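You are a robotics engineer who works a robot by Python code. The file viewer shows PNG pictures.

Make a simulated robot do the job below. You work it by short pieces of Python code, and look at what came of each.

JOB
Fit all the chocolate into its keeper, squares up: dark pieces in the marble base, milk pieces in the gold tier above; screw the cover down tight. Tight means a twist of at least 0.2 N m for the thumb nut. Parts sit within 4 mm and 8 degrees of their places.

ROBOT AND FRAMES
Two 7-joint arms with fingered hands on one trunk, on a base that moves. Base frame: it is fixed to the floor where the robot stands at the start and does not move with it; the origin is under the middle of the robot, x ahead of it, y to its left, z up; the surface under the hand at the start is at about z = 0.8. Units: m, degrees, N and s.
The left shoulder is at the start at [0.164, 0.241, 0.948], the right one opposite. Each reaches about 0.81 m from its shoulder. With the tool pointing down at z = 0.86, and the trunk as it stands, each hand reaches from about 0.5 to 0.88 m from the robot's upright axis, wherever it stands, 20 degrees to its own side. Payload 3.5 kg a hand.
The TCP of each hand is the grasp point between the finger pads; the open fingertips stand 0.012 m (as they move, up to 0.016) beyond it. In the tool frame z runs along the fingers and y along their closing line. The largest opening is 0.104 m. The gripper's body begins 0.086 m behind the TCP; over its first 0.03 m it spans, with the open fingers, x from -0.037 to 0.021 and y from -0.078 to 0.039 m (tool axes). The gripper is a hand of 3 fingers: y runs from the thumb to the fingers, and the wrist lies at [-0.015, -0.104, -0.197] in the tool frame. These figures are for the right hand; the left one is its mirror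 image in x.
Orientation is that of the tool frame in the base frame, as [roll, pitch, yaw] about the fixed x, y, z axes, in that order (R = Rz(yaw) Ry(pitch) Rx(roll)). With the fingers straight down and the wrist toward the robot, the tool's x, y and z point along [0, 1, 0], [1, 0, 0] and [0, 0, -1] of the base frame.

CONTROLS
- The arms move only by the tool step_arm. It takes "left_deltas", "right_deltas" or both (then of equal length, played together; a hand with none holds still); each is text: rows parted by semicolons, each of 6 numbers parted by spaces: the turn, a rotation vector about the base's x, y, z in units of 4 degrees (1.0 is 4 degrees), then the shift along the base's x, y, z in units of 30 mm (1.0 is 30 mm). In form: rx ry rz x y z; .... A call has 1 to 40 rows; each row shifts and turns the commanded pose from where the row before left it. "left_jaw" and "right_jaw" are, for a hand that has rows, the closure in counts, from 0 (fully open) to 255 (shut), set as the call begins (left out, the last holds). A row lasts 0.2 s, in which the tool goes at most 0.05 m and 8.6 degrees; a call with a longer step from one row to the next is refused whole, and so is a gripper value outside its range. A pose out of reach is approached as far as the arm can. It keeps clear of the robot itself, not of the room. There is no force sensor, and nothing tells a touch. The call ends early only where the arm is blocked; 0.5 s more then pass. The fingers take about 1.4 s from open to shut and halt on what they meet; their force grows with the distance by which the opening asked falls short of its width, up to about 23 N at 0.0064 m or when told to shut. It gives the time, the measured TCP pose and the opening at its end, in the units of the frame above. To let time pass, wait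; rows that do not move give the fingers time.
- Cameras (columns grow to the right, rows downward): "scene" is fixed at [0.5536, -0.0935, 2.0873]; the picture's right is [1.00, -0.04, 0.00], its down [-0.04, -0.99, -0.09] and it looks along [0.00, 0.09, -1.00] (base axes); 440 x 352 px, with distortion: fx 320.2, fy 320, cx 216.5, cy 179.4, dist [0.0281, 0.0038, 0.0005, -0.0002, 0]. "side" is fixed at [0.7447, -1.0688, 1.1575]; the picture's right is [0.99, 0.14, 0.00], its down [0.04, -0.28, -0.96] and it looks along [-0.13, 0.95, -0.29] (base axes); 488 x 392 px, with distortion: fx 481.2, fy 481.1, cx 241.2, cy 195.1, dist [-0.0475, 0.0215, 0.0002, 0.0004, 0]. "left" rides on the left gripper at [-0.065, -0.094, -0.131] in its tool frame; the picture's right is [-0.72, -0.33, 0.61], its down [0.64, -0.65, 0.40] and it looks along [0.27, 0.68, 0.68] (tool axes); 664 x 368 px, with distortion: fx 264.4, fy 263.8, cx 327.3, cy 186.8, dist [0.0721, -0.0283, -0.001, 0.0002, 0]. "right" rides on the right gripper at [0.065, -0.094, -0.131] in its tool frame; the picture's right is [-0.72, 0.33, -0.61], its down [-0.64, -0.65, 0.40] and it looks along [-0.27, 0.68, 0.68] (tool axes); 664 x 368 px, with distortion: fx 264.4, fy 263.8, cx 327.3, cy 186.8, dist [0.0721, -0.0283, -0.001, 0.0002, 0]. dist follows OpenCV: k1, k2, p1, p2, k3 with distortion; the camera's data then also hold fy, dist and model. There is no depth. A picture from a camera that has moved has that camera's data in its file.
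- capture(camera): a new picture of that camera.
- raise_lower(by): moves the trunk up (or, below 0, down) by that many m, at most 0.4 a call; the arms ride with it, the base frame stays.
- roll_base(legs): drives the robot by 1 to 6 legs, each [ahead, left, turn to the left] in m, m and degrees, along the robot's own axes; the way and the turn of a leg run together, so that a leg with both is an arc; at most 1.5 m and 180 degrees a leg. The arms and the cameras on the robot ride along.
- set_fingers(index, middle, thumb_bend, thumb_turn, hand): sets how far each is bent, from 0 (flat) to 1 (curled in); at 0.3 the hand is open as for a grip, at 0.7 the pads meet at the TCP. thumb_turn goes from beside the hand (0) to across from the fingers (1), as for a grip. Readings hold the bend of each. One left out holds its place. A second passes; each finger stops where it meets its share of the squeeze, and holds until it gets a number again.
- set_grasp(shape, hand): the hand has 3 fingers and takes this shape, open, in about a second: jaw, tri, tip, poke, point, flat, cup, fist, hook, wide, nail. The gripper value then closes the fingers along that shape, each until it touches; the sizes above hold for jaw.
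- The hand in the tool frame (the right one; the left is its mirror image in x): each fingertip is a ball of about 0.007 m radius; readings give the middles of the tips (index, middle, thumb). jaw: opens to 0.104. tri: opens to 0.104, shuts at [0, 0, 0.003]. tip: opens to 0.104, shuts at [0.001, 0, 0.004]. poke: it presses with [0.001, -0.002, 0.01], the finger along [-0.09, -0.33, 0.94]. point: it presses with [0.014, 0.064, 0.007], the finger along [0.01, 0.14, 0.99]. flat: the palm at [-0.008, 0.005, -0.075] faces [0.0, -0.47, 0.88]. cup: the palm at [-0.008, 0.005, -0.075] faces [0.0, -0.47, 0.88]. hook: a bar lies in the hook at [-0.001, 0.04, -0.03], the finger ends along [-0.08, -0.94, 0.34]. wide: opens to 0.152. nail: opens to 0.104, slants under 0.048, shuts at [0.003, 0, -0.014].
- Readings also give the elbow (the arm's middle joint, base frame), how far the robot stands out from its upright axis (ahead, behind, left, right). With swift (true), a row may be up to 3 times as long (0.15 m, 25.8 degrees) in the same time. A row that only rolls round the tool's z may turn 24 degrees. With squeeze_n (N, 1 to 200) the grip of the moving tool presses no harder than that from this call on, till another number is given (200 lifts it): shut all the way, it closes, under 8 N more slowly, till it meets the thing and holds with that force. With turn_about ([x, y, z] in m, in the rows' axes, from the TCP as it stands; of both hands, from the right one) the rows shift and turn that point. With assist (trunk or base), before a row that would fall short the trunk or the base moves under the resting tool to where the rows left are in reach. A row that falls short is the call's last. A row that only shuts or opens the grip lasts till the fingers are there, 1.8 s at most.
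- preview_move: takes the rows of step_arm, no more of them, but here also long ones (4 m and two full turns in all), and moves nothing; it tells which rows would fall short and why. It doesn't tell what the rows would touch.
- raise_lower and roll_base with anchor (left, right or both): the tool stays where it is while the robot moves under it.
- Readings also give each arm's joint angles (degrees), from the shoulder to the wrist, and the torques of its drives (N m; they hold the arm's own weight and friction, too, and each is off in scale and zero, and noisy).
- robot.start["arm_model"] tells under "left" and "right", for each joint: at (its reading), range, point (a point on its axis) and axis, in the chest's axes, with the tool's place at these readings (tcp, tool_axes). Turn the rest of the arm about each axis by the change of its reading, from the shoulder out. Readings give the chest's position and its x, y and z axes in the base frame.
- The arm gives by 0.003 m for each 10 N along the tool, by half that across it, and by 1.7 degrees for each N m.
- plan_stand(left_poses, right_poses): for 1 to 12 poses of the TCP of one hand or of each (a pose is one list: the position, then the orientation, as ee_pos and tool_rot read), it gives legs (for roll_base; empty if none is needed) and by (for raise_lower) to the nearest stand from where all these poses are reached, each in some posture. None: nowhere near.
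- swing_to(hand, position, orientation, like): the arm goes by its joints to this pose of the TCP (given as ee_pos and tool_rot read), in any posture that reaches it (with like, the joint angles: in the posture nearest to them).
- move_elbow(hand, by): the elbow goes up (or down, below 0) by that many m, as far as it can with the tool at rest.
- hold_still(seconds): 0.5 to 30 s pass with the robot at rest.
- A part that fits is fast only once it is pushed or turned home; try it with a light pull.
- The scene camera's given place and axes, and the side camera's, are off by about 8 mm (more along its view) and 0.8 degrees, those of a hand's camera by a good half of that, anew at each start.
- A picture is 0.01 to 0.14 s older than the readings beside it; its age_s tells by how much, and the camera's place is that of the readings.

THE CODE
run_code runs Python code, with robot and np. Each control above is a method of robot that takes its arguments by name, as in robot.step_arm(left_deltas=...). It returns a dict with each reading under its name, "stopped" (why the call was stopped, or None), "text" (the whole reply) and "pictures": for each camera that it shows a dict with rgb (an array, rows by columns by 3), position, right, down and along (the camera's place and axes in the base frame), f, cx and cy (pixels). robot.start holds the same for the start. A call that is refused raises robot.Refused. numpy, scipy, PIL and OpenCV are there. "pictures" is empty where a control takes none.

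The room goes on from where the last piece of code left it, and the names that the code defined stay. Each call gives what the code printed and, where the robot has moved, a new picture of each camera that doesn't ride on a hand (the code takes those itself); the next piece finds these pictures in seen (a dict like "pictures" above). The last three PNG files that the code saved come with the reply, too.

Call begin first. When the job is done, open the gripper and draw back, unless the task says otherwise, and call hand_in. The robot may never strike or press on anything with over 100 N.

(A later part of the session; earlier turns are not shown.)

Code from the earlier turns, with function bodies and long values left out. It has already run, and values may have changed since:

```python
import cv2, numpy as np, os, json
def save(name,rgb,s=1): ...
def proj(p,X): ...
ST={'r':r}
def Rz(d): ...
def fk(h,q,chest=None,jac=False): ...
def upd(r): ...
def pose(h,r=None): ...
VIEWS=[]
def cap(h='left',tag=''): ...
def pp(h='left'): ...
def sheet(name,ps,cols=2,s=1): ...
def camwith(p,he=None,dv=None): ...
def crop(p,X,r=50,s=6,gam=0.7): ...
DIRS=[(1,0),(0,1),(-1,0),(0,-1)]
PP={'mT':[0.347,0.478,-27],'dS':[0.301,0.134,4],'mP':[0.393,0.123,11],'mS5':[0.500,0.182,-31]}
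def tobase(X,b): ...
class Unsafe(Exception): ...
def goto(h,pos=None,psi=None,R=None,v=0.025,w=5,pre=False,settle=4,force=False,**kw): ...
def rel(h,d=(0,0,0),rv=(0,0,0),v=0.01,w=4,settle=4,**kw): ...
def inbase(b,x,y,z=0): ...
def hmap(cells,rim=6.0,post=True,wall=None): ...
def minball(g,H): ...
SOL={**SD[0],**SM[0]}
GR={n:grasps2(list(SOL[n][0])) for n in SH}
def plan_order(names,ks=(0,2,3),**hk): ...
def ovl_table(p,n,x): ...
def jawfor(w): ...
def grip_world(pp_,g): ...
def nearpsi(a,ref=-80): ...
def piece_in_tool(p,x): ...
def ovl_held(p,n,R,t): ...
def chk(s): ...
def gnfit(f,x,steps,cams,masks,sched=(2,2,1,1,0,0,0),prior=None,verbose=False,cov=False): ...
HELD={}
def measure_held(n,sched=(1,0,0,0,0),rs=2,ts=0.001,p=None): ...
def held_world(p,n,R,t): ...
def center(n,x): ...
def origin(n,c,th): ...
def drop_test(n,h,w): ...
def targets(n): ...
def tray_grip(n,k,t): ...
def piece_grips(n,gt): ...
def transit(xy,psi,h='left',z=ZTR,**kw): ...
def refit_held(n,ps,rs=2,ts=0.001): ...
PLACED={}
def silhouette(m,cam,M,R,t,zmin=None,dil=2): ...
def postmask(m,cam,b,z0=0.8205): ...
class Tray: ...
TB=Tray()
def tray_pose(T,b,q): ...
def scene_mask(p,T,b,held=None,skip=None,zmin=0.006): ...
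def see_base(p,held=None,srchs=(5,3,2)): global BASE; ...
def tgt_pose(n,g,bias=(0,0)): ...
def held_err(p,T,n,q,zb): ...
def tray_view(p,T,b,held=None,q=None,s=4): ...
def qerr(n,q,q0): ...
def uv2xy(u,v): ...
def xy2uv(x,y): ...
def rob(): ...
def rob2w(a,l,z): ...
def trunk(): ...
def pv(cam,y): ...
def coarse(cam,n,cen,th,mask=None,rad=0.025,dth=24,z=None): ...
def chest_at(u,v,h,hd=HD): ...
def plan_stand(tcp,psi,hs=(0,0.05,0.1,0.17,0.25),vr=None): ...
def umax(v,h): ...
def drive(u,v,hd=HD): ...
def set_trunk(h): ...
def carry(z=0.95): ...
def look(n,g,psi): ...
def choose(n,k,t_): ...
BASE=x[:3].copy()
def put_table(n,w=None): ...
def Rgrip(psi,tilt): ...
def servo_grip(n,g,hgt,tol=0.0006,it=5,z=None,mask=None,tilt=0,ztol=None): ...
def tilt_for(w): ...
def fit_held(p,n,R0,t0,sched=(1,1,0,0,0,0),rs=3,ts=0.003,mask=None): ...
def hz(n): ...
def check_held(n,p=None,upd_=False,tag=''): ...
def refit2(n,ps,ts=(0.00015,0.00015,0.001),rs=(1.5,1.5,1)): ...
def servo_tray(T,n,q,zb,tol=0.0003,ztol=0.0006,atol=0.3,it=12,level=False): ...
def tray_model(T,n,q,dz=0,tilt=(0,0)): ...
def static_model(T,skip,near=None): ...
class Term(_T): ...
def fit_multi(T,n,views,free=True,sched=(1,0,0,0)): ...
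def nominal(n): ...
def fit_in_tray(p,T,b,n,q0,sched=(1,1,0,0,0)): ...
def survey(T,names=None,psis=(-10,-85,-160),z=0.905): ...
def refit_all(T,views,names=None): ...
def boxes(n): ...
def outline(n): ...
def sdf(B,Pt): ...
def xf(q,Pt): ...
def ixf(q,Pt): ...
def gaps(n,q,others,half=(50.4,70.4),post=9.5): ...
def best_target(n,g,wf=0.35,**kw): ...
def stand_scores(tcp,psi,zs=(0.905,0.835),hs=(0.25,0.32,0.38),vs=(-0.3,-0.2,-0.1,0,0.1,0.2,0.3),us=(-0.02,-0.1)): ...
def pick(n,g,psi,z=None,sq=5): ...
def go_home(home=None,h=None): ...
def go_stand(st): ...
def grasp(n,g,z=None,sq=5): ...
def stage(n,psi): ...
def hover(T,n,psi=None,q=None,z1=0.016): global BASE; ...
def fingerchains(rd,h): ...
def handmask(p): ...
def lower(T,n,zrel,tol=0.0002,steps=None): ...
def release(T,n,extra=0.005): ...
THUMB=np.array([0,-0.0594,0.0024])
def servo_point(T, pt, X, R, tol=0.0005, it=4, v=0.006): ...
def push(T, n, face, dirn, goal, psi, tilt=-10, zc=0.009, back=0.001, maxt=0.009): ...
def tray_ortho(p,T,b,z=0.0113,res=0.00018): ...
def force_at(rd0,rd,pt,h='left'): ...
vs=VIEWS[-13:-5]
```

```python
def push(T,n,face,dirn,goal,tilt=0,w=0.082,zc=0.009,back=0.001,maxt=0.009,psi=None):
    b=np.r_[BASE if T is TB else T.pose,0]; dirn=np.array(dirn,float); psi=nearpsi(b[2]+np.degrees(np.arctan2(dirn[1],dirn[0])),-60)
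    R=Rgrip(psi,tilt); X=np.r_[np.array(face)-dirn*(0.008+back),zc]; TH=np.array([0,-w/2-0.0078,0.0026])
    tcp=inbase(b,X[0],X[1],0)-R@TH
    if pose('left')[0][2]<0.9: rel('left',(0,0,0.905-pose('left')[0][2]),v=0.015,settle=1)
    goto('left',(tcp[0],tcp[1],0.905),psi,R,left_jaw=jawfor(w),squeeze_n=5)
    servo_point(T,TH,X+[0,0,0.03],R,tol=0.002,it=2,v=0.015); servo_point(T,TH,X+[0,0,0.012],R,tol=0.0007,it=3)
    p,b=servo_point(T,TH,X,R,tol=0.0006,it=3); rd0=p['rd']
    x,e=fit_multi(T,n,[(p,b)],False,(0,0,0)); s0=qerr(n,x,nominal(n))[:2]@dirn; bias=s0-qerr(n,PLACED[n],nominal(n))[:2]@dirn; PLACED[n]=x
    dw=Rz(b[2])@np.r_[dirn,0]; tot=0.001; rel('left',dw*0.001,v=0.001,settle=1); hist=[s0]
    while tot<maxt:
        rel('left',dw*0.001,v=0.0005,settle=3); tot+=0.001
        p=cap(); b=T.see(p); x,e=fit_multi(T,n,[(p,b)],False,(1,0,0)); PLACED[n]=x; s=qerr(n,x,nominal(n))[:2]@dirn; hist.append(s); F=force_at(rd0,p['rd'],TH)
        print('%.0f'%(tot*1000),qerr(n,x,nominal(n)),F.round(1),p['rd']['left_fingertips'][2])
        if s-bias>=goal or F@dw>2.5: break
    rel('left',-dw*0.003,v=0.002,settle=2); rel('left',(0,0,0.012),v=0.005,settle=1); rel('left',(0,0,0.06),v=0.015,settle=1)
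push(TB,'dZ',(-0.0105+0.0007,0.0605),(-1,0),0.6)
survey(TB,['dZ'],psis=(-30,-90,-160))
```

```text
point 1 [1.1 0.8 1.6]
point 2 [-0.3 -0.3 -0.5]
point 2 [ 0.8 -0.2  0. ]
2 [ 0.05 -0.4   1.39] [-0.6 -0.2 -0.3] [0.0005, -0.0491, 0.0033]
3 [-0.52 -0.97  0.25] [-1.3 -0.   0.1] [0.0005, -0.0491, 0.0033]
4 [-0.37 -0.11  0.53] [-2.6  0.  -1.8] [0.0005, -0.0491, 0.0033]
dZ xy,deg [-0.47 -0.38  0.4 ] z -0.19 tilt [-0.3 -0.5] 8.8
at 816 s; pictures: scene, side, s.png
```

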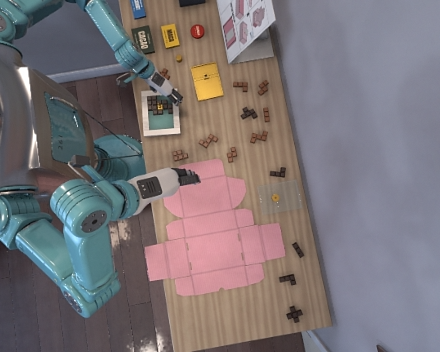

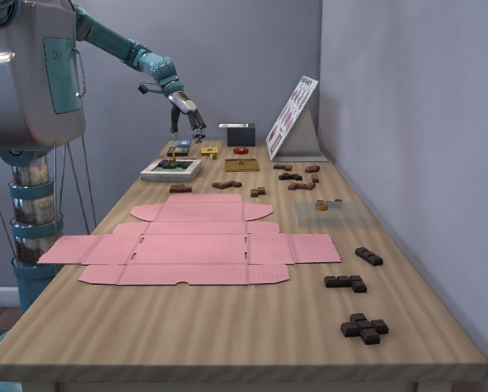

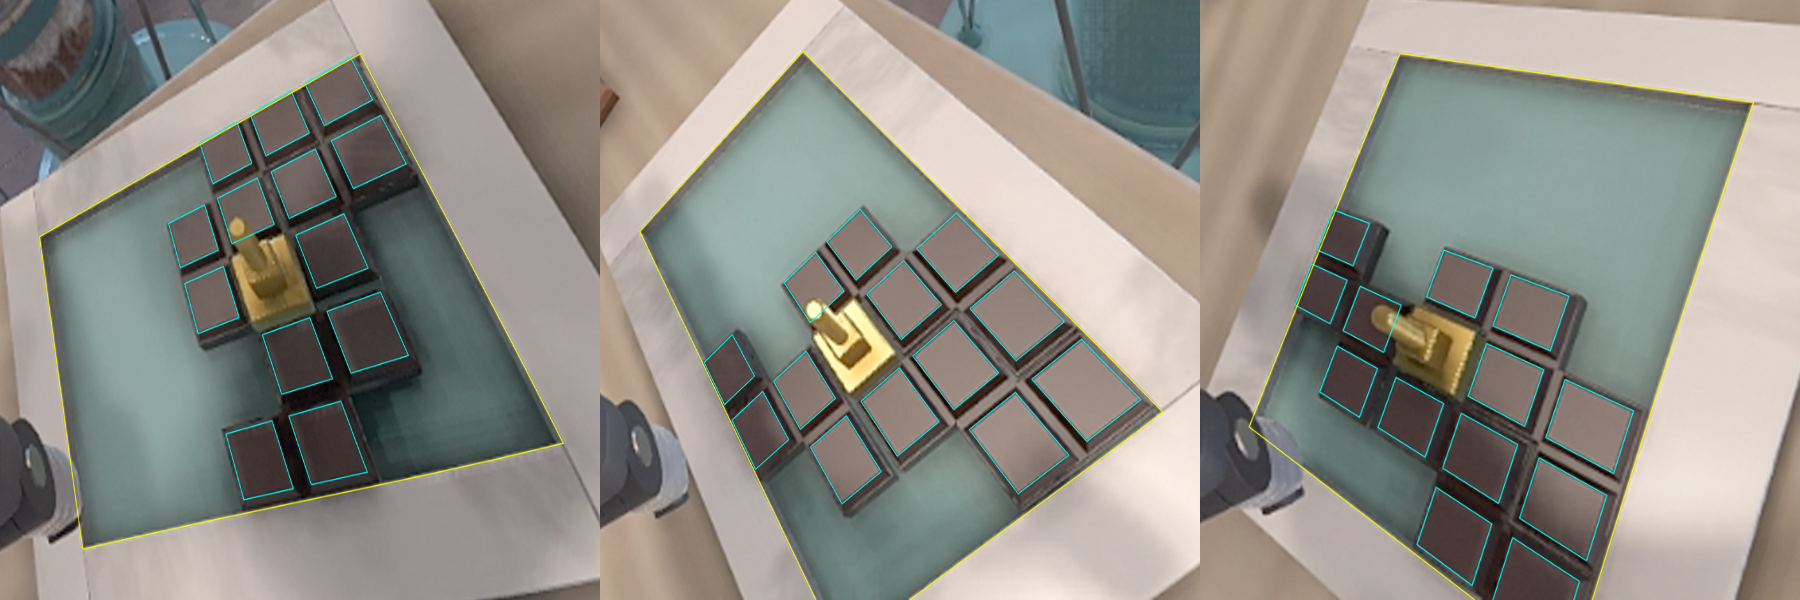

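```python
def fetch(n,k,t_,hs=(0,0.05,0.1,0.17,0.25,0.32)):
    best=None
    for g in piece_grips(n,tray_grip(n,k,t_)):
        c,a=grip_world(PP[n],g); a=nearpsi(a,-60)
        if -150<a<70:
            st=plan_stand(c,a,hs=hs)
            if st and(best is None or st[0][0]>best[2][0]): best=(g,a,st[0])
    g,a,st=best; print(n,round(a),st)
    go_stand(st); look(n,g,a); print('elbow',ST['r']['left_elbow']); return g,a
n='dJ'; g,a=fetch(n,0,115)
```

```text
dJ 10 (np.float64(23.68368688043155), 0.02, np.float64(-0.572), 0.17, array([ 87.,   9., -80.,  48.,  46., -58.,  49.]), 23)
stand [ 0.0149 -0.5785] 6.8
trunk 0.17 left z 0.9305 elbow [0.3199, -0.0936, 1.015]
830.9 [0.807, -0.3685, 0.9059] [179.9, 0.0, 100.1] [85.1, 7.2, -53.2, 50.0, 32.7, -73.5, 36.5] 0.0747
look [ 0.7845 -0.3666 10.0131  0.8   ] 5.2 vs guess [-0.   0.9] 0.0
elbow [0.4449, -0.2722, 1.0543]
at 831 s; pictures: scene, side, l.png
```

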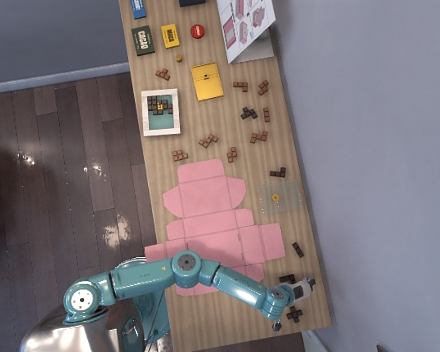

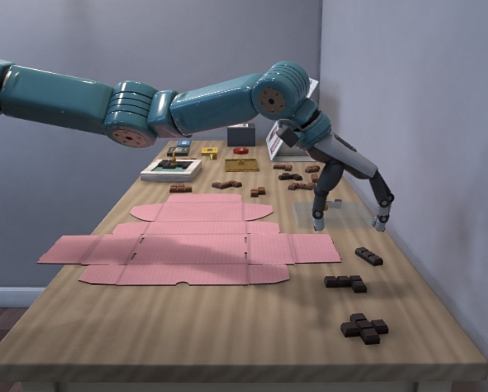

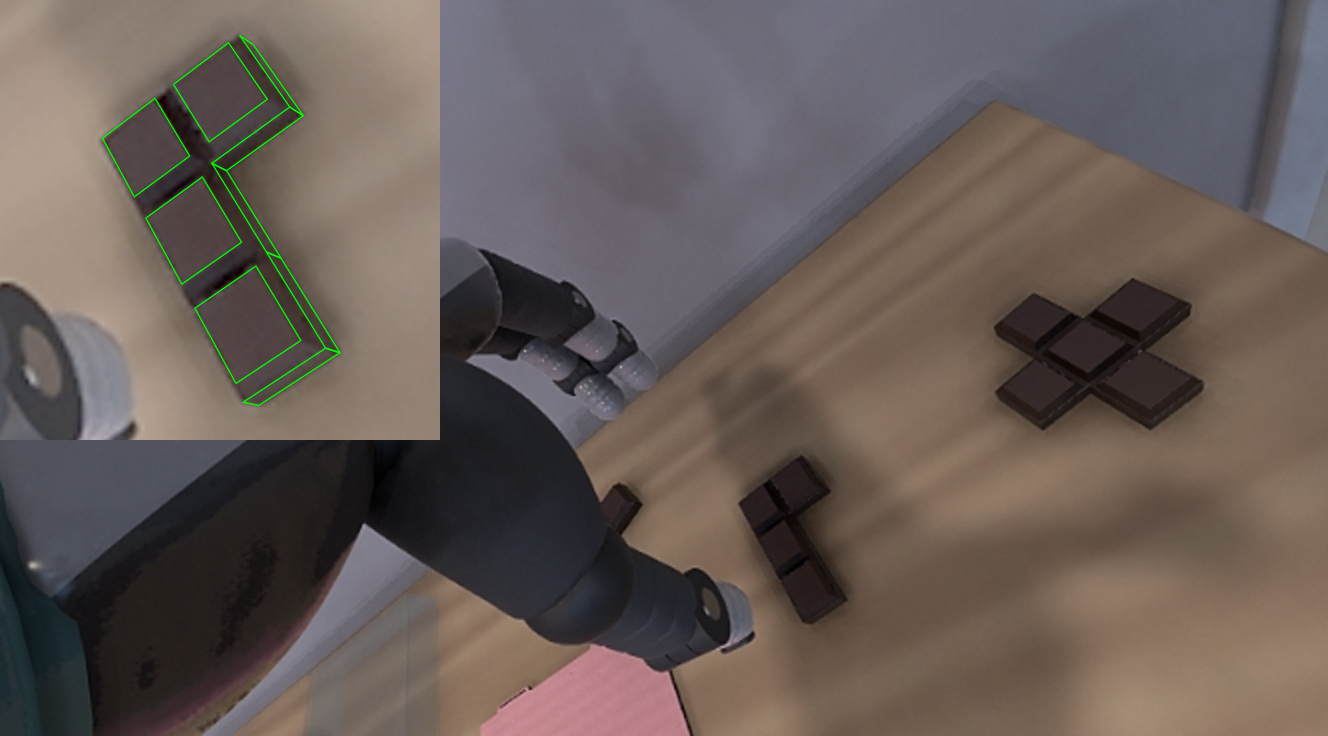

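```python
pick(n,g,a); sheet('a.png',ST['gi'],3)
HOME0=(-0.09,0.17)
go_home(HOME0); stage(n,2); pp(); obs=[VIEWS[-1]]; rel('left',(0,0,0.012)); obs.append(cap()); check_held(n,obs[-1]); save('b.png',ovl_held(obs[-1],n,*HELD[n]))
```

```text
seen 4.9 moved [ 0.1 -0.6]
servo 1 [-0.   1.2  0.2] [-0.1 -0.4  0. ] 5.2
servo 4 [-0.  -0.6  0.8] [-0.  -0.3 -0.1] 4.6
free height 11.12 TP z 0.8116 dtorque [-3.33 -0.51 -1.13 -0.64  0.57 -0.16 -0.01]
closed [-1.05  5.01 10.98] 4.7
in hand lifted [ 0.09 -0.01  0.16] [ 0.6 -0.3  0.9] 4.9 0.055
refit [-0.08 -0.09  0.17] [ 0.4 -1.1 -1.2] 5.8 centre [-1.16  4.82 11.31] tilt [0.9 1.4]
trunk 0.32 left z 1.0969 elbow [0.3073, -0.13, 1.1549]
stand [-0.089   0.1716] 6.5
in hand staged [ 0.12 -0.13 -0.21] [0.4 0.5 0.1] 4.7 0.054
868.4 [0.478, 0.2711, 0.8342] [-179.9, -0.1, 91.7] [48.8, 3.1, -52.3, 57.6, 11.2, -58.0, 42.6] 0.054
in hand  [ 0.15 -0.07 -0.06] [-0.   0.5  0.2] 5.7 0.054
at 870 s; pictures: scene, side, a.png, b.png
```

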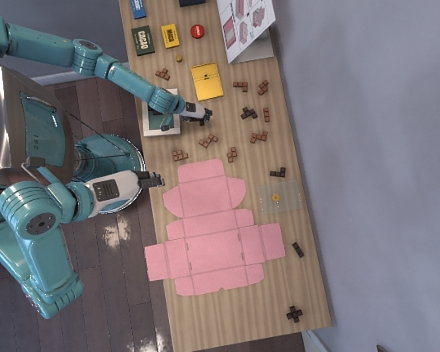

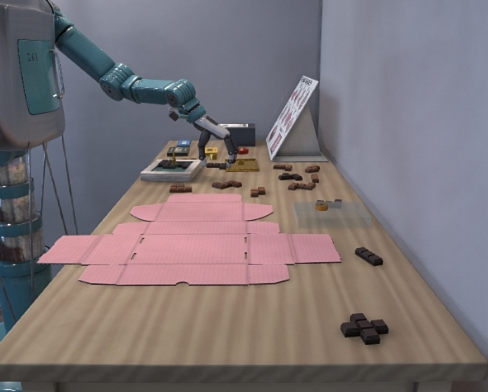

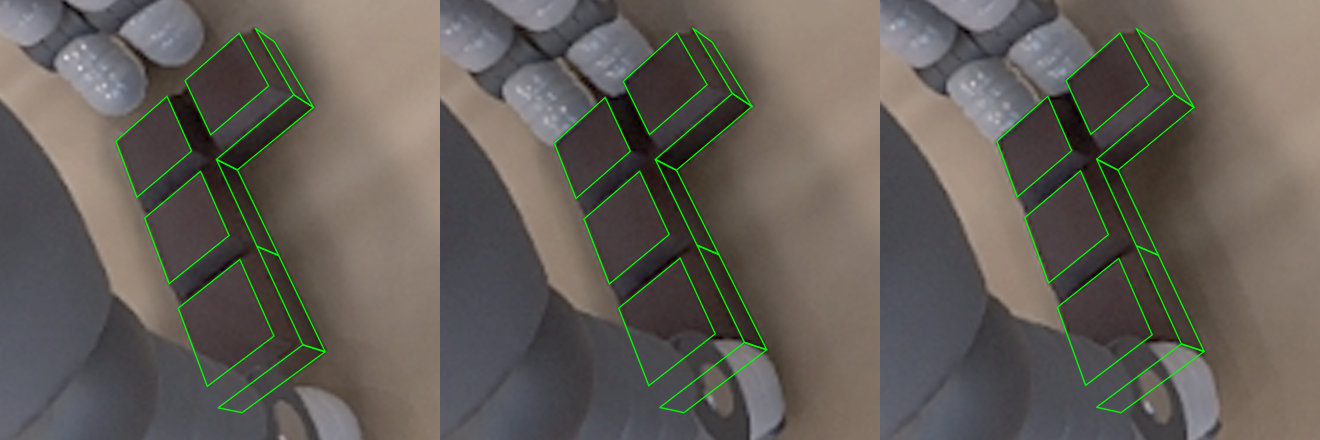

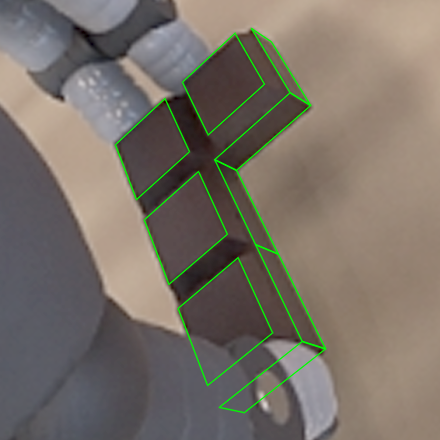

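```python
def biased(q,g,b=0.00025):
    q=q.copy(); q[:2]+=np.array(DIRS[g['kt']])*b; return q
def best_target2(n,g): return best_target(n,g,half=(50.3,70.3))
refit2(n,obs)
hover(TB,n,q=biased(best_target2(n,g),g),z1=0.018)
lower(TB,n,0.0110); q=ST['q']
```

```text
refit [ 0.14 -0.13 -0.15] [0.2 0.5 0.1] 5.2 centre [-0.98  4.68 11.17] tilt [1.1 0.8]
target offset [0.14 0.02 0.31] {'wall': 0.53, 'dS': 0.48, 'dZ': 1.11}
tray [0.3347 0.3112 2.1385 0.0003]
tray servo z=40.0 2 [ 0.85 -0.25 -0.1 ] -0.16 tilt [0.8 0.9]
in hand  [-0.01  0.02  0.07] [-0.2 -0.1  0.1] 7.9 0.0539
in hand  [-0.01 -0.06  0.05] [ 0.  -0.3  0.1] 7.2 0.0539
tray servo z=18.0 1 [ 0.19 -0.46  0.87] -0.13 tilt [0.9 0.9]
in hand  [-0.01  0.02  0.02] [ 0.3 -0.3 -0.3] 6.9 0.0539
tray servo z=11.0 8 [-0.27 -0.06 -0.4 ] -0.13 tilt [0.9 0.9]
in hand  [0.   0.03 0.03] [ 0.2 -0.2 -0.3] 7.9 0.0539
[10.29, 1.7, 5.41, 3.8, -0.49, 0.49, 0.1]
at 885 s; pictures: scene, side, t.png
```

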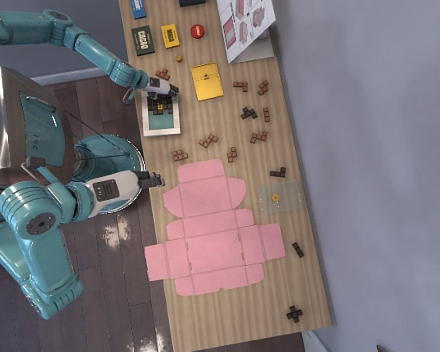

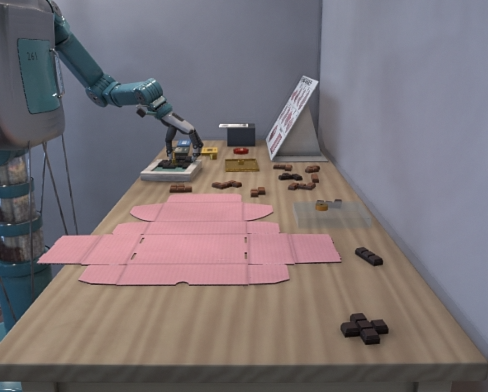

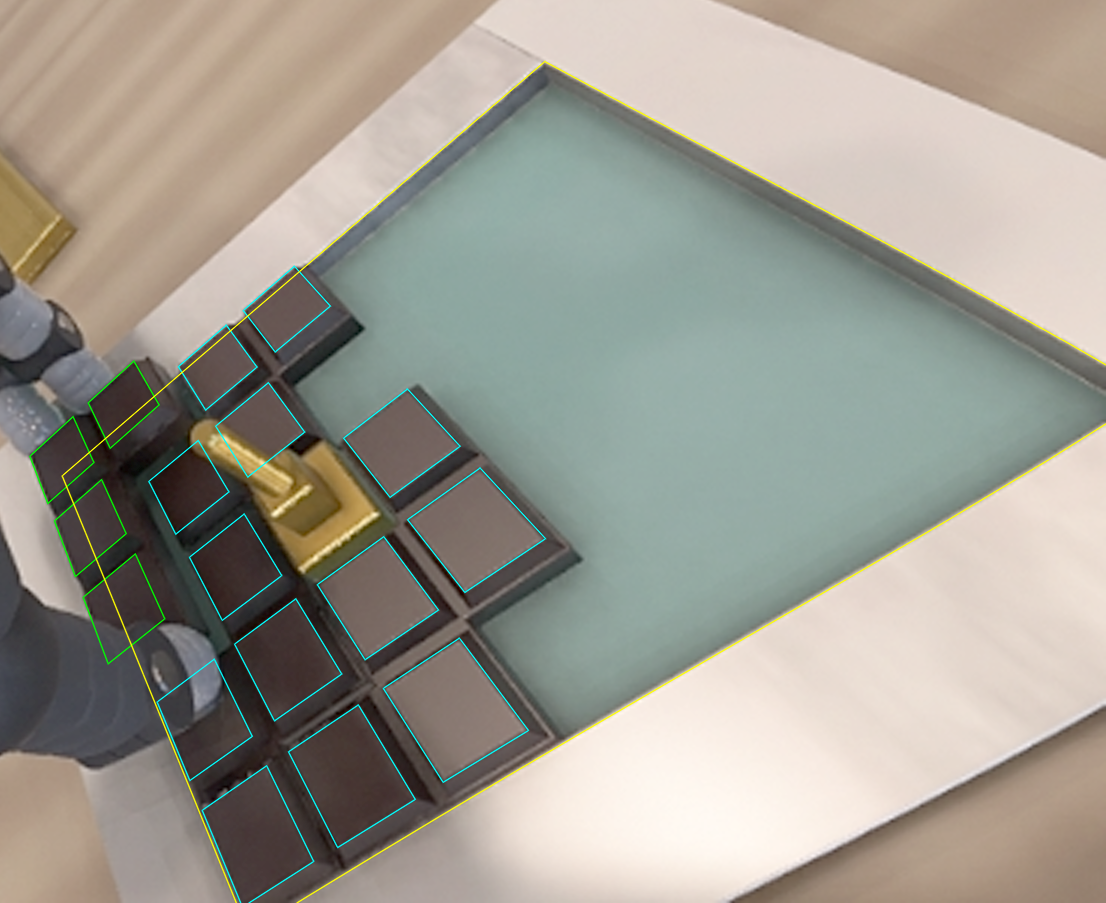

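```python
servo_tray(TB,n,q-[0.00008,0,0],0.0110,tol=0.00012,ztol=0.0005,it=20)
release(TB,n); survey(TB,['dJ','dS'],psis=(-30,-90,-150))
```

```text
tray servo z=11.0 8 [-0.16 -0.1  -0.1 ] -0.11 tilt [1. 1.]
released [-0.23 -0.25  0.25] 10.7
dJ xy,deg [ 0.15 -0.09  0.5 ] z -0.09 tilt [ 0.3 -0.6] 10.7
dS xy,deg [0.72 0.19 0.31] z -0.35 tilt [ 0.6 -0.3] 8.0
at 906 s; pictures: scene, side, s.png
```

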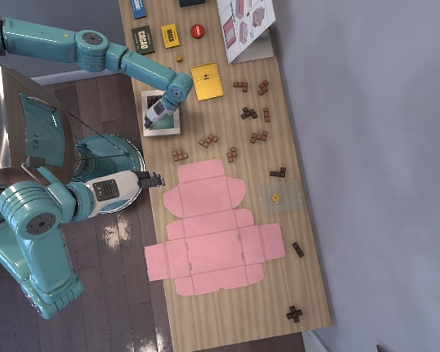

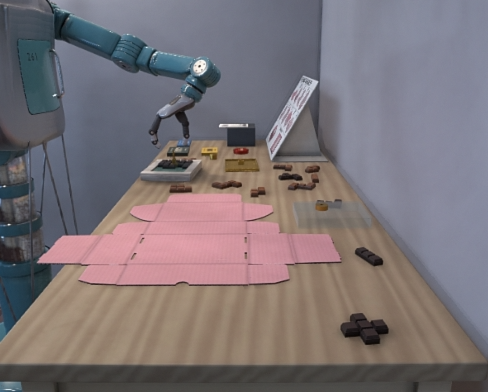

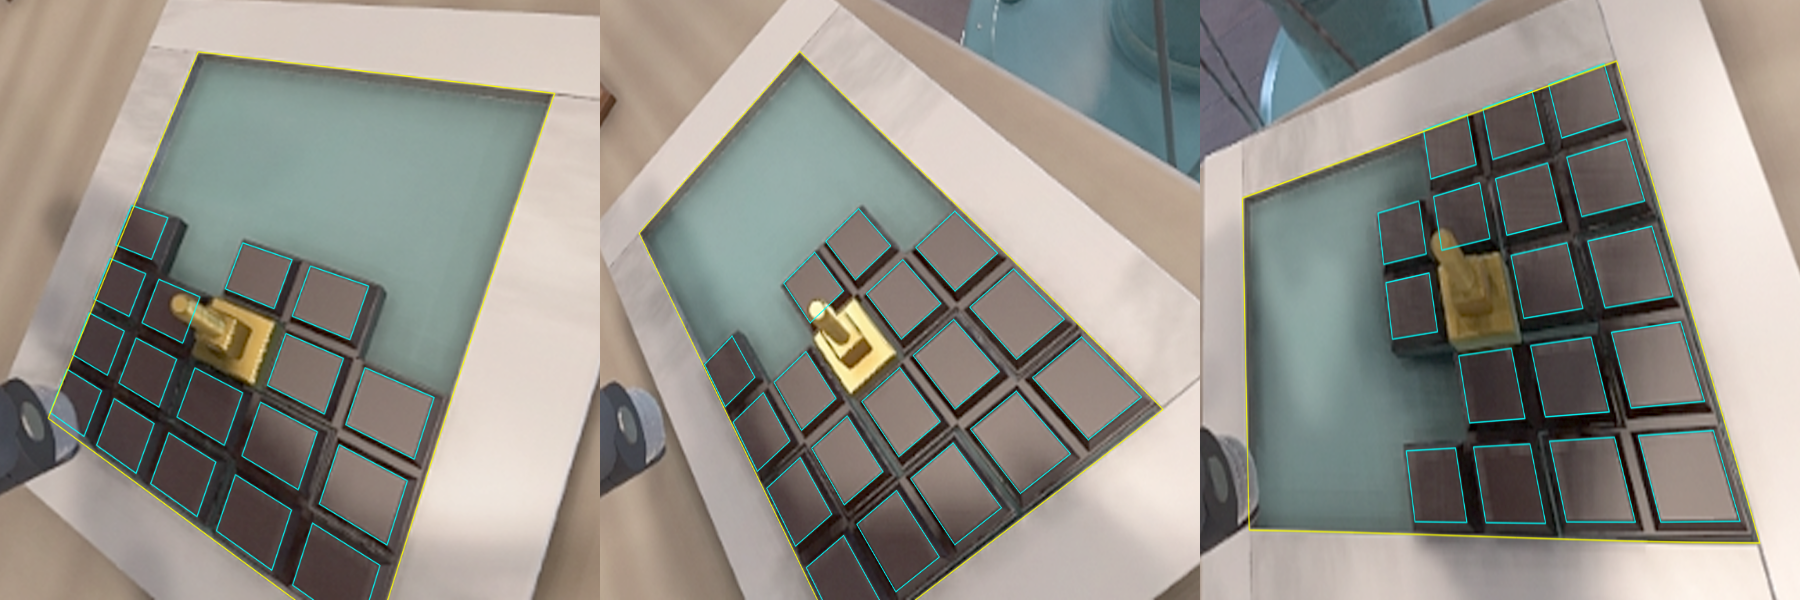

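```python
PP['dL'][0]-=0.008; PP['dL'][1]+=0.004
n='dL'; g,a=fetch(n,0,5)
```

```text
dL -11 (np.float64(21.551320422803364), 0.02, np.float64(-0.26), 0.1, array([ 96.,  22., -70.,  46.,  69., -56.,   4.]), 20)
stand [ 0.0234 -0.2457] 7.6
trunk 0.1 left z 0.9307 elbow [0.3219, 0.2337, 0.9432]
Traceback (most recent call last):
  File "code65", line 10, in fetch
    go_stand(st); look(n,g,a); print('elbow',ST['r']['left_elbow']); return g,a
                  ~~~~^^^^^^^
  File "code41", line 36, in look
    transit(c,psi,left_jaw=jawfor(g['w']/1000+0.016)); pp()
    ~~~~~~~^^^^^^^^^^^^^^^^^^^^^^^^^^^^^^^^^^^^^^^^^^
  File "code35", line 15, in transit
    return goto(h,(xy[0],xy[1],z),psi,**kw)
  File "code18", line 20, in goto
    if (not ok or worst>12) and not force: raise Unsafe(str((ok,worst,marg,q.round())))
                                           ^^^^^^^^^^^^^^^^^^^^^^^^^^^^^^^^^^^^^^^^^^^^
Unsafe: (True, np.float64(13.94698647798048), np.float64(16.37732632551011), array([ 96.,  13., -40.,  43.,  47., -74.,  -2.]))
at 923 s; pictures: scene, side
```

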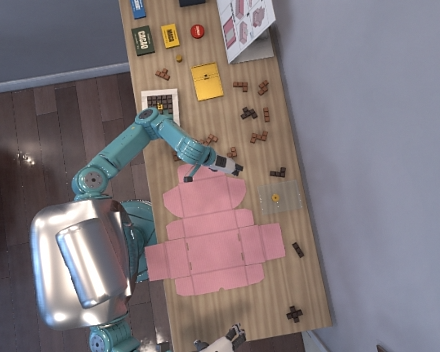

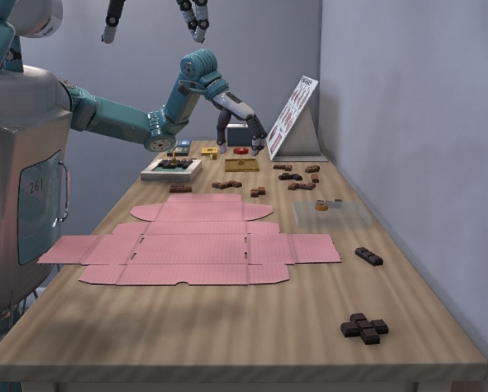

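```python
def elbow_up(zmin=1.03):
    z=ST['r']['left_elbow'][2]
    if z<zmin: upd(robot.move_elbow(hand='left',by=float(zmin+0.02-z))); print('elbow',z,'->',ST['r']['left_elbow'])
_goto=goto
def goto(h,pos=None,psi=None,R=None,v=0.025,w=5,pre=False,**kw):
    try: return _goto(h,pos,psi,R,v,w,pre,**kw)
    except Unsafe as e:
        print('slower',e); return _goto(h,pos,psi,R,v*0.6,w*0.6,pre,**kw)
def go_stand(st):
    _,u,v,h=st[:4]; carry()
    if trunk()<0.24: set_trunk(0.25)
    drive(u,v)
    if h<0.2:
        set_trunk(max(h,0.17)); elbow_up(1.10); set_trunk(h); elbow_up(1.02)
    else: set_trunk(h)
elbow_up(1.03); pp()
g=piece_grips(n,tray_grip(n,0,5))[0]; a=-11
look(n,g,a); print(ST['r']['left_elbow'])
```

```text
elbow 0.9432 -> [0.2861, 0.2757, 1.0433]
924.5 [0.5777, 0.0526, 0.9304] [179.6, -0.1, 78.0] [101.7, 58.7, -69.3, 117.0, 72.4, -76.5, 38.4] 0.0625
slower (True, np.float64(13.98738820429044), np.float64(32.653878614338296), array([105.,  19., -72.,  43.,  73., -64.,   4.]))
928.4 [0.7975, 0.0481, 0.9031] [-179.8, 0.2, 78.9] [104.7, 18.5, -70.3, 42.0, 72.8, -64.8, 3.1] 0.0732
look [ 0.7738  0.0469 -9.5425  0.8009] 4.5 vs guess [-0.7  2.6] 1.5
[0.4236, 0.1218, 1.0513]
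at 928 s; pictures: scene, side, l.png
```

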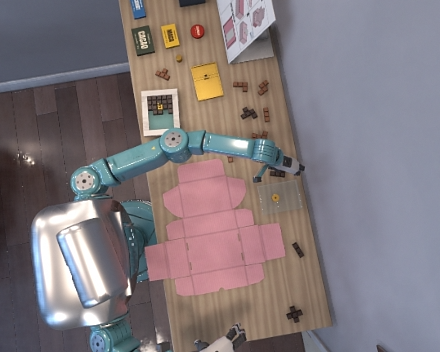

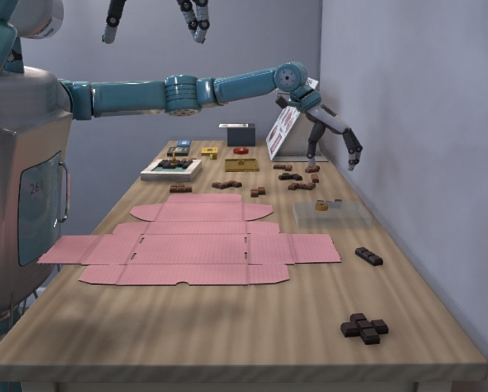

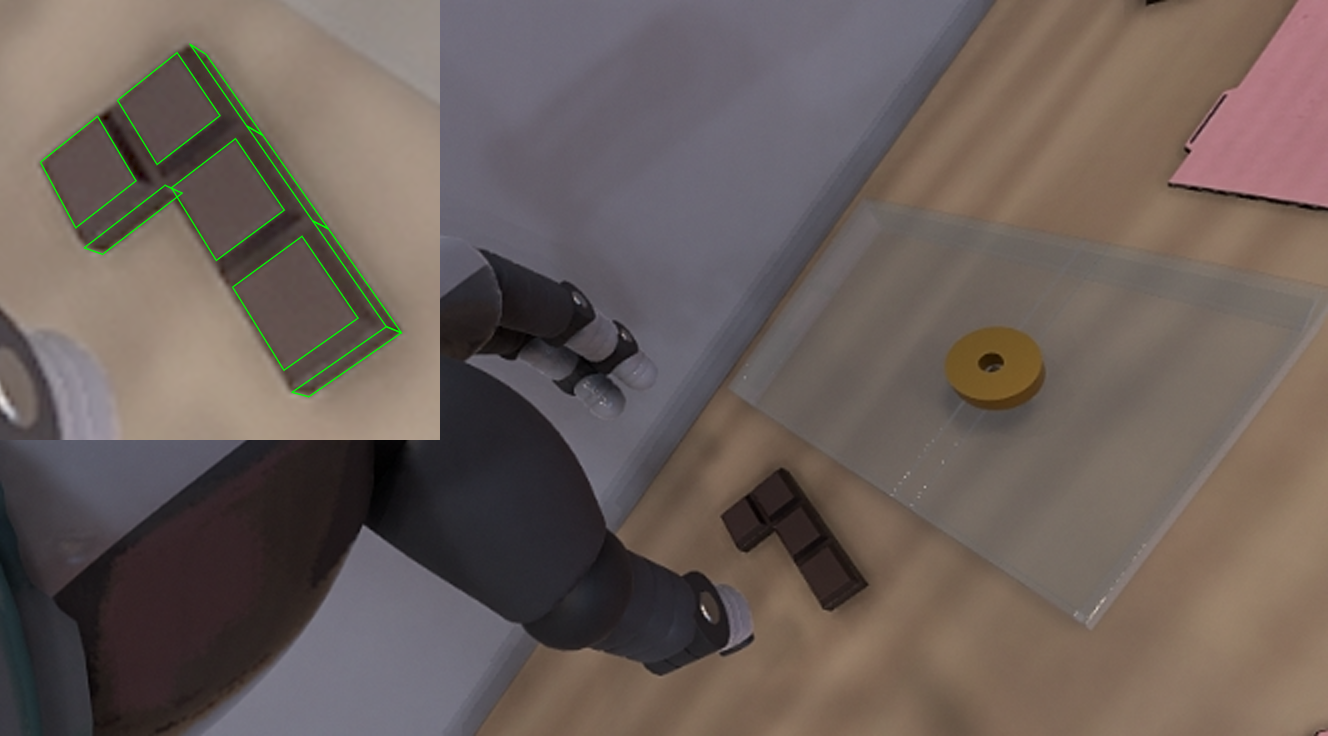

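```python
pick(n,g,a); print(ST['r']['left_elbow'])
def carry(z=0.95):
    p=pose('left')[0]
    if p[2]<0.92: rel('left',(0,0,0.93-p[2]),v=0.015,settle=1)
    c=rob2w(0.60 if trunk()<0.15 else 0.56,0.22,z); goto('left',c,rob()[2]-20,settle=2)
def bring(n,psi,home):
    go_home(home); stage(n,psi); obs=[VIEWS[-1]]; rel('left',(0,0,0.012)); obs.append(cap()); R0=HELD[n]; refit2(n,obs)
    sheet('a.png',ST['gi']+[ovl_held(obs[-1],n,*HELD[n])],4)
bring(n,2,HOME0)
```

```text
seen 4.9 moved [-0.7 -0.8]
servo 1 [-0.5 -0.6 -0.7] [ 0.2  0.3 -0.4] 4.5
servo 1 [-0.4  0.5  0.4] [ 0.1 -0.2  0.1] 4.8
free height 11.72 TP z 0.813 dtorque [-1.54  0.19 -0.44 -0.18 -0.1  -0.39  0.  ]
free height 11.54 TP z 0.8129 dtorque [-1.42 -0.75 -0.21  0.09  0.   -0.16  0.05]
free height 11.02 TP z 0.8116 dtorque [-2.31 -0.45 -0.84 -0.1   0.22 -0.3   0.04]
closed [ 0.65  5.41 10.9 ] 4.9
in hand lifted [ 0.08 -0.1   0.74] [-2.  -0.8  0.7] 4.9 0.0556
refit [-0.09  0.04  0.02] [-0.1 -0.6  0. ] 5.4 centre [ 0.52  5.54 11.65] tilt [-2.4  1.2]
[0.4196, 0.1336, 1.0297]
slower (True, np.float64(14.02404886125749), np.float64(36.11956895406354), array([102.,  51., -67., 104.,  73., -79.,  31.]))
trunk 0.32 left z 1.1686 elbow [0.2994, 0.1976, 1.2314]
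stand [-0.0875  0.1753] 7.1
in hand staged [-0.15  0.13  0.16] [ 0.6 -0.3 -0.5] 5.2 0.0547
refit [-0.13  0.2   0.25] [ 0.4 -0.5 -0.5] 5.6 centre [ 0.34  5.71 11.9 ] tilt [-1.9  1.7]
at 967 s; pictures: scene, side, a.png
```

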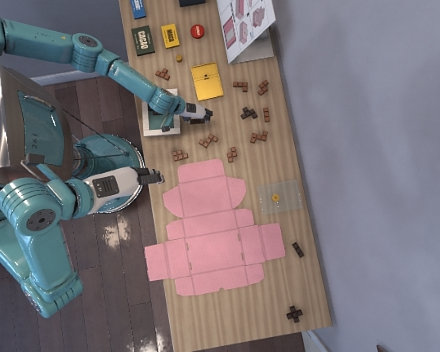

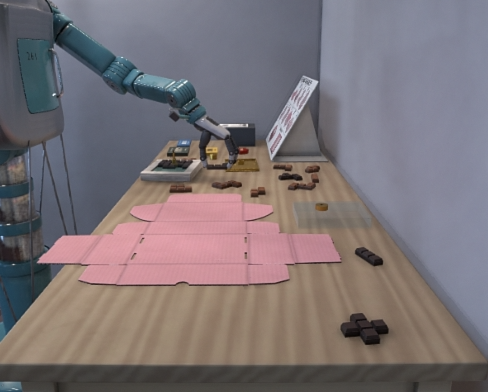

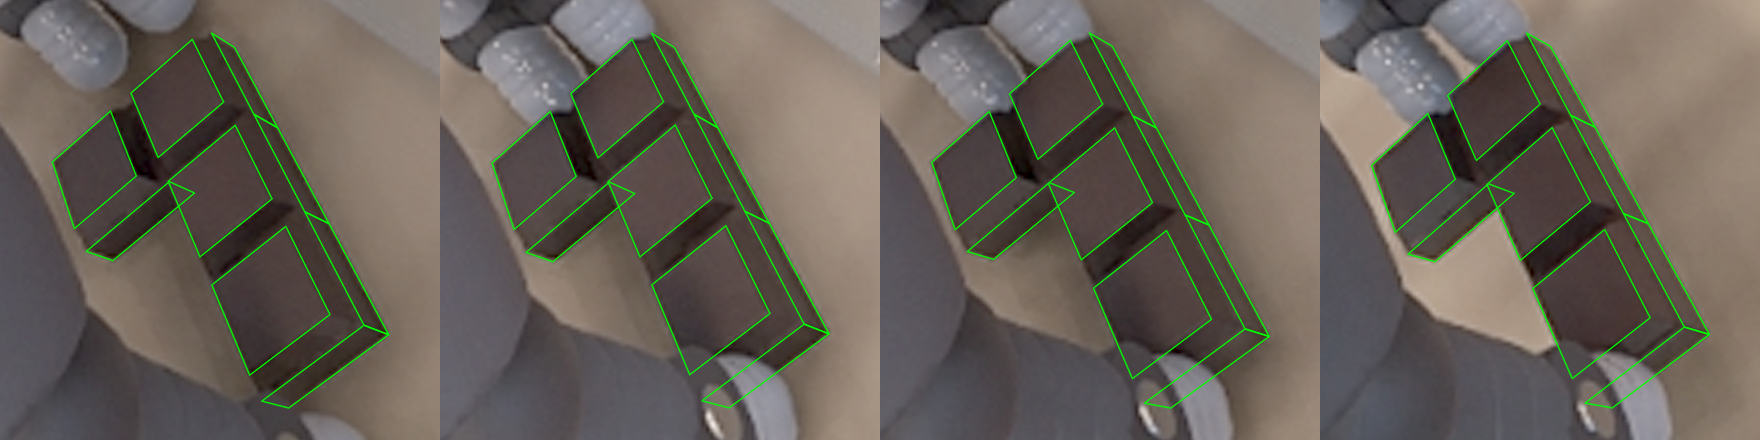

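```python
q=tgt_pose(n,g,(0.00025,-0.00025))
hover(TB,n,q=biased(q,g)); lower(TB,n,0.0057); release(TB,n); survey(TB,[n],psis=(-30,-90,-150))
```

```text
tray [0.334  0.3113 2.0616 0.0005]
tray servo z=40.0 1 [-0.69  0.22  2.57] -0.19 tilt [-2.   1.6]
in hand  [0.03 0.13 0.2 ] [ 0.3  0.2 -0.1] 6.8 0.0547
in hand  [0.01 0.06 0.17] [ 0.3  0.2 -0. ] 6.5 0.0547
tray servo z=16.0 1 [ 0.17  0.37 -0.88] -0.04 tilt [-0.9  0.3]
in hand  [-0.    0.12  0.11] [ 0.2  0.  -0.1] 5.1 0.0547
tray servo z=12.5 1 [ 0.22  0.41 -0.32] -0.03 tilt [-0.9  0.4]
tray servo z=5.7 7 [-0.28  0.17 -0.42] -0.05 tilt [-1.4  0.4]
in hand  [-0.04 -0.05  0.18] [-0.3 -1.   0. ] 6.7 0.0551
[8.99, 0.26, 3.0, 2.16, 0.35, -0.08, 0.04]
released [-1.13 -0.11  0.77] 6.1
dL xy,deg [-0.54  0.07  0.72] z 0.01 tilt [0.9 0. ] 6.4
at 995 s; pictures: scene, side, t.png, s.png
```

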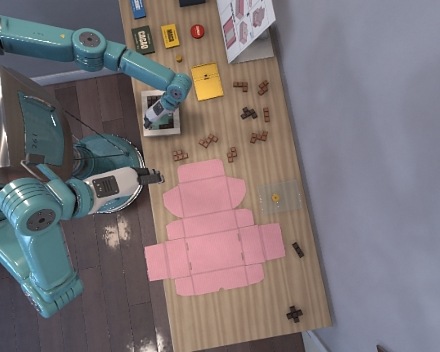

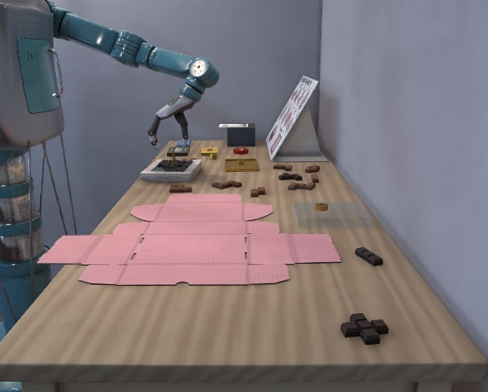

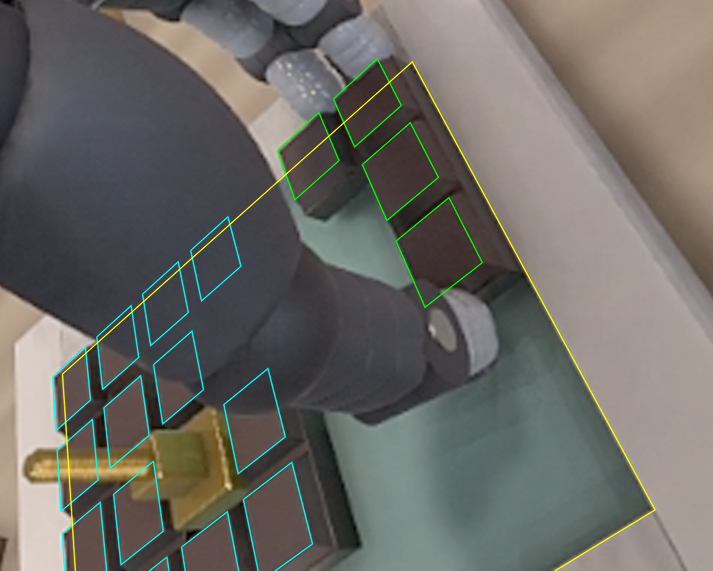

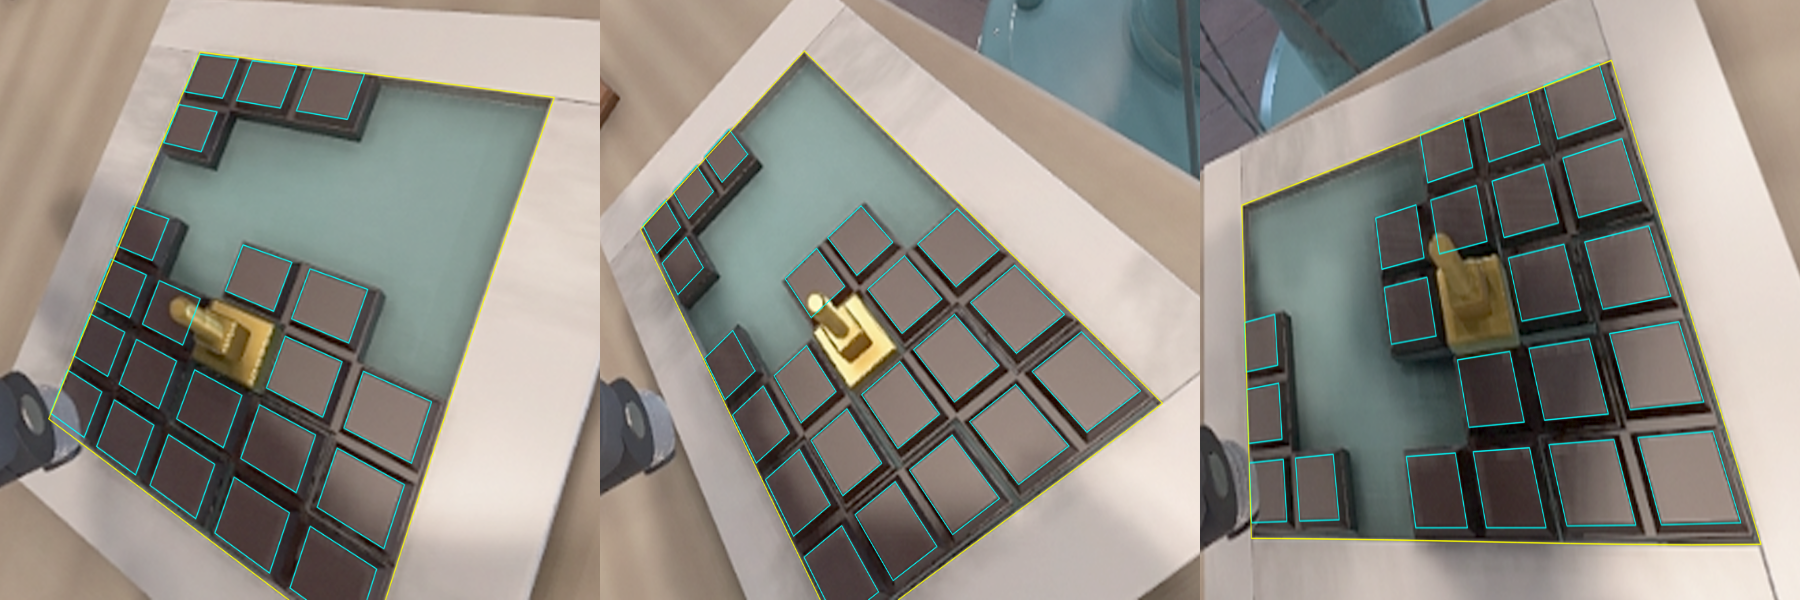

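```python
push(TB,'dL',(-0.0095-0.0005,-0.059),(1,0),0.7,w=0.098)
push(TB,'dL',(0.020,-0.0505),(0,-1),0.7,w=0.06)
survey(TB,['dL'],psis=(-30,-90,-150))
```

```text
point 1 [ 0.1 -1.2 -1.3]
point 2 [-0.   0.5  0.5]
point 2 [0.4 0.1 0.1]
2 [-0.45 -0.12  0.69] [ 0.3 -0.  -0.2] [0.0001, -0.057, 0.0017]
3 [ 0.43 -0.03  0.52] [ 0.6 -0.2 -0.1] [0.0001, -0.057, 0.0017]
point 1 [-1.4  0.3  0.1]
point 2 [ 1.   0.2 -0.3]
point 1 [ 0.3 -0.3  0.3]
2 [ 0.6  -0.48  0.04] [-0.1 -0.4 -0.1] [-0.001, -0.0384, 0.0029]
3 [ 0.65 -0.45 -0.06] [ 0.1 -0.7 -0. ] [-0.0006, -0.0383, 0.004]
4 [ 0.61 -0.47 -0.12] [-0.1 -0.3  0.2] [-0.0005, -0.0382, 0.0027]
5 [ 0.48 -0.49 -0.05] [-0.6 -1.5  0.3] [0.0003, -0.039, 0.0034]
6 [ 0.55 -0.5  -0.03] [-0.2 -3.2 -1.3] [0.0003, -0.039, 0.0034]
dL xy,deg [ 0.66 -0.21  0.36] z -0.13 tilt [0.9 0.2] 6.8
at 1046 s; pictures: scene, side, s.png
```

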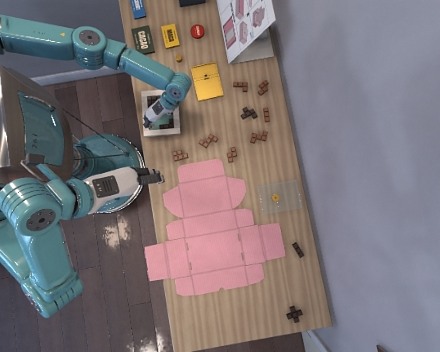

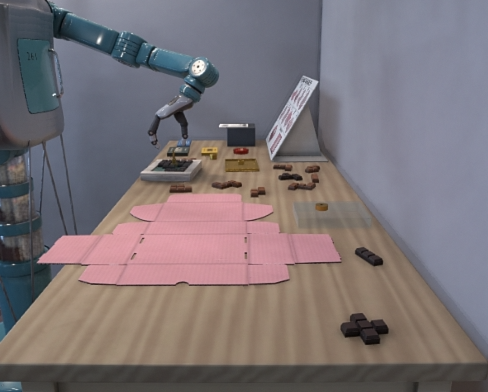

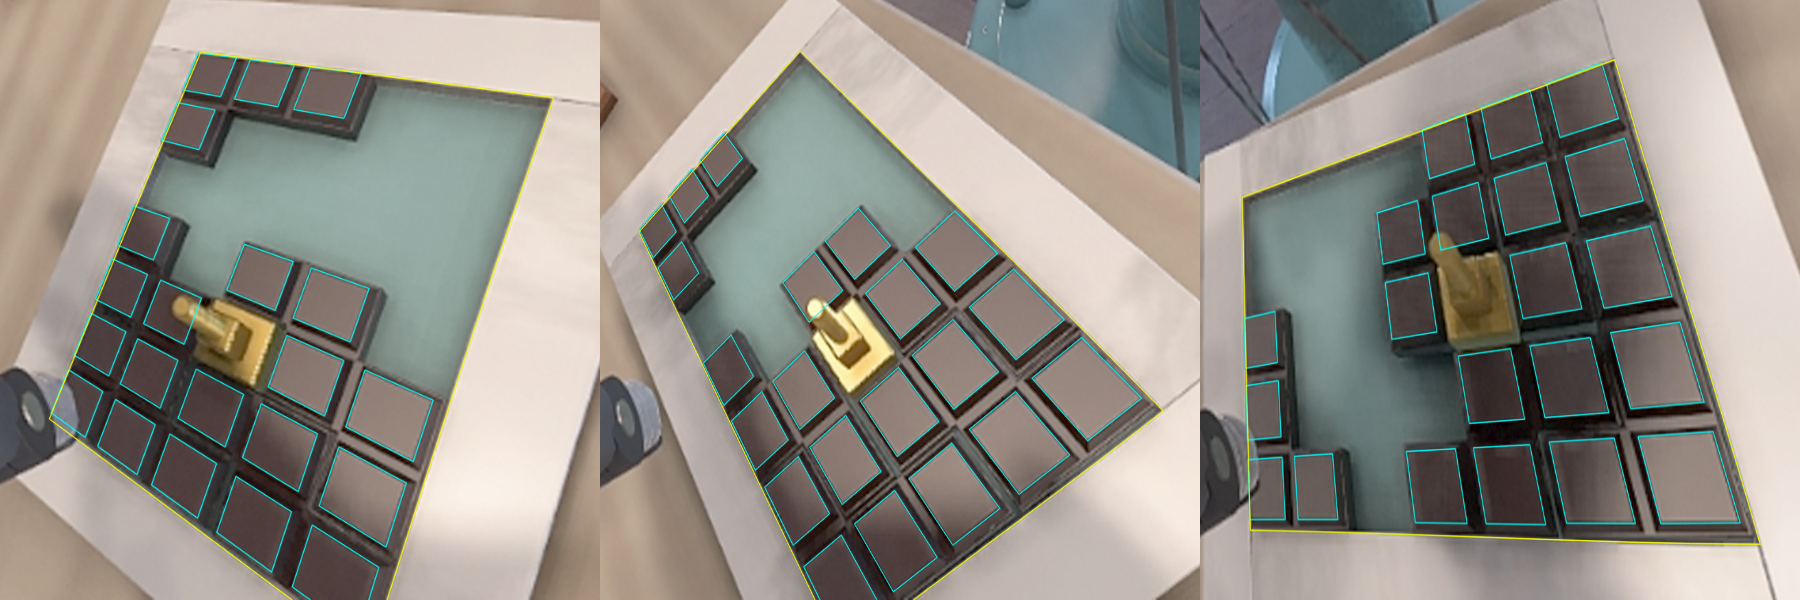

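```python
def options(n,placed,**hk):
    H=hmap([c for m in placed for c in SOL[m][0]],**hk); o=[]
    for g in GR[n]:
        if g['w']==19 and g['t']%2 and g['m']>6: continue
        o.append((g['k'],int(g['t']),int(g['w']),round(float(g['m']),1),round(float(g['off'])),round(float(minball(g,H)-7.7),1)))
    print(n,sorted(o,key=lambda a:(round(a[5]),abs(a[4])))[:9])
pl=list(PLACED)
options('dI',pl); options('dX',pl+['dI']); options('dF',pl+['dI','dX']); print(); options('dX',pl); options('dF',pl+['dX']); options('dI',pl+['dX','dF'])
```

```text
dI [(0, 36, 19, 16.3, -4, 4.8), (0, 34, 19, 14.3, -6, 4.8), (0, 32, 19, 12.3, -8, 4.8), (0, 30, 19, 10.3, -10, 4.8), (2, -40, 19, 20.3, 0, 5.5), (2, -42, 19, 18.3, -2, 5.5), (2, -38, 19, 18.3, 2, 5.5), (2, -44, 19, 16.3, -4, 5.5), (2, -36, 19, 16.3, 4, 5.5)]
dX [(0, 40, 59, 0.3, 0, 5.5), (2, -40, 59, 0.3, 0, 9.7), (3, 60, 59, 0.3, 0, 10.5), (1, -60, 59, 0.3, 0, 48.4)]
dF [(1, -20, 59, 0.3, 0, 10.5), (3, 20, 59, 0.3, 0, 10.1), (0, 20, 39, 0.3, 4, 10.5), (3, 16, 59, 4.3, -4, 10.1), (3, 15, 59, 4.5, -5, 10.1), (3, 14, 59, 3.5, -6, 10.1)]

dX [(0, 40, 59, 0.3, 0, 5.5), (2, -40, 59, 0.3, 0, 9.7), (3, 60, 59, 0.3, 0, 10.5), (1, -60, 59, 0.3, 0, 48.4)]
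dF [(1, -20, 59, 0.3, 0, 10.5), (3, 20, 59, 0.3, 0, 10.1), (0, 20, 39, 0.3, 4, 10.5), (3, 16, 59, 4.3, -4, 10.1), (3, 15, 59, 4.5, -5, 10.1), (3, 14, 59, 3.5, -6, 10.1)]
dI [(0, 40, 19, 20.3, 0, 10.5), (1, 0, 59, 0.3, 0, 10.5), (2, -40, 19, 20.3, 0, 10.1), (3, 0, 59, 0.3, 0, 10.5), (2, -42, 19, 18.3, -2, 10.1), (2, -38, 19, 18.3, 2, 10.1), (2, -44, 19, 16.3, -4, 10.1), (2, -36, 19, 16.3, 4, 10.1), (2, -46, 19, 14.3, -6, 10.1)]
at 1046 s; pictures: none, as the robot has not moved
```

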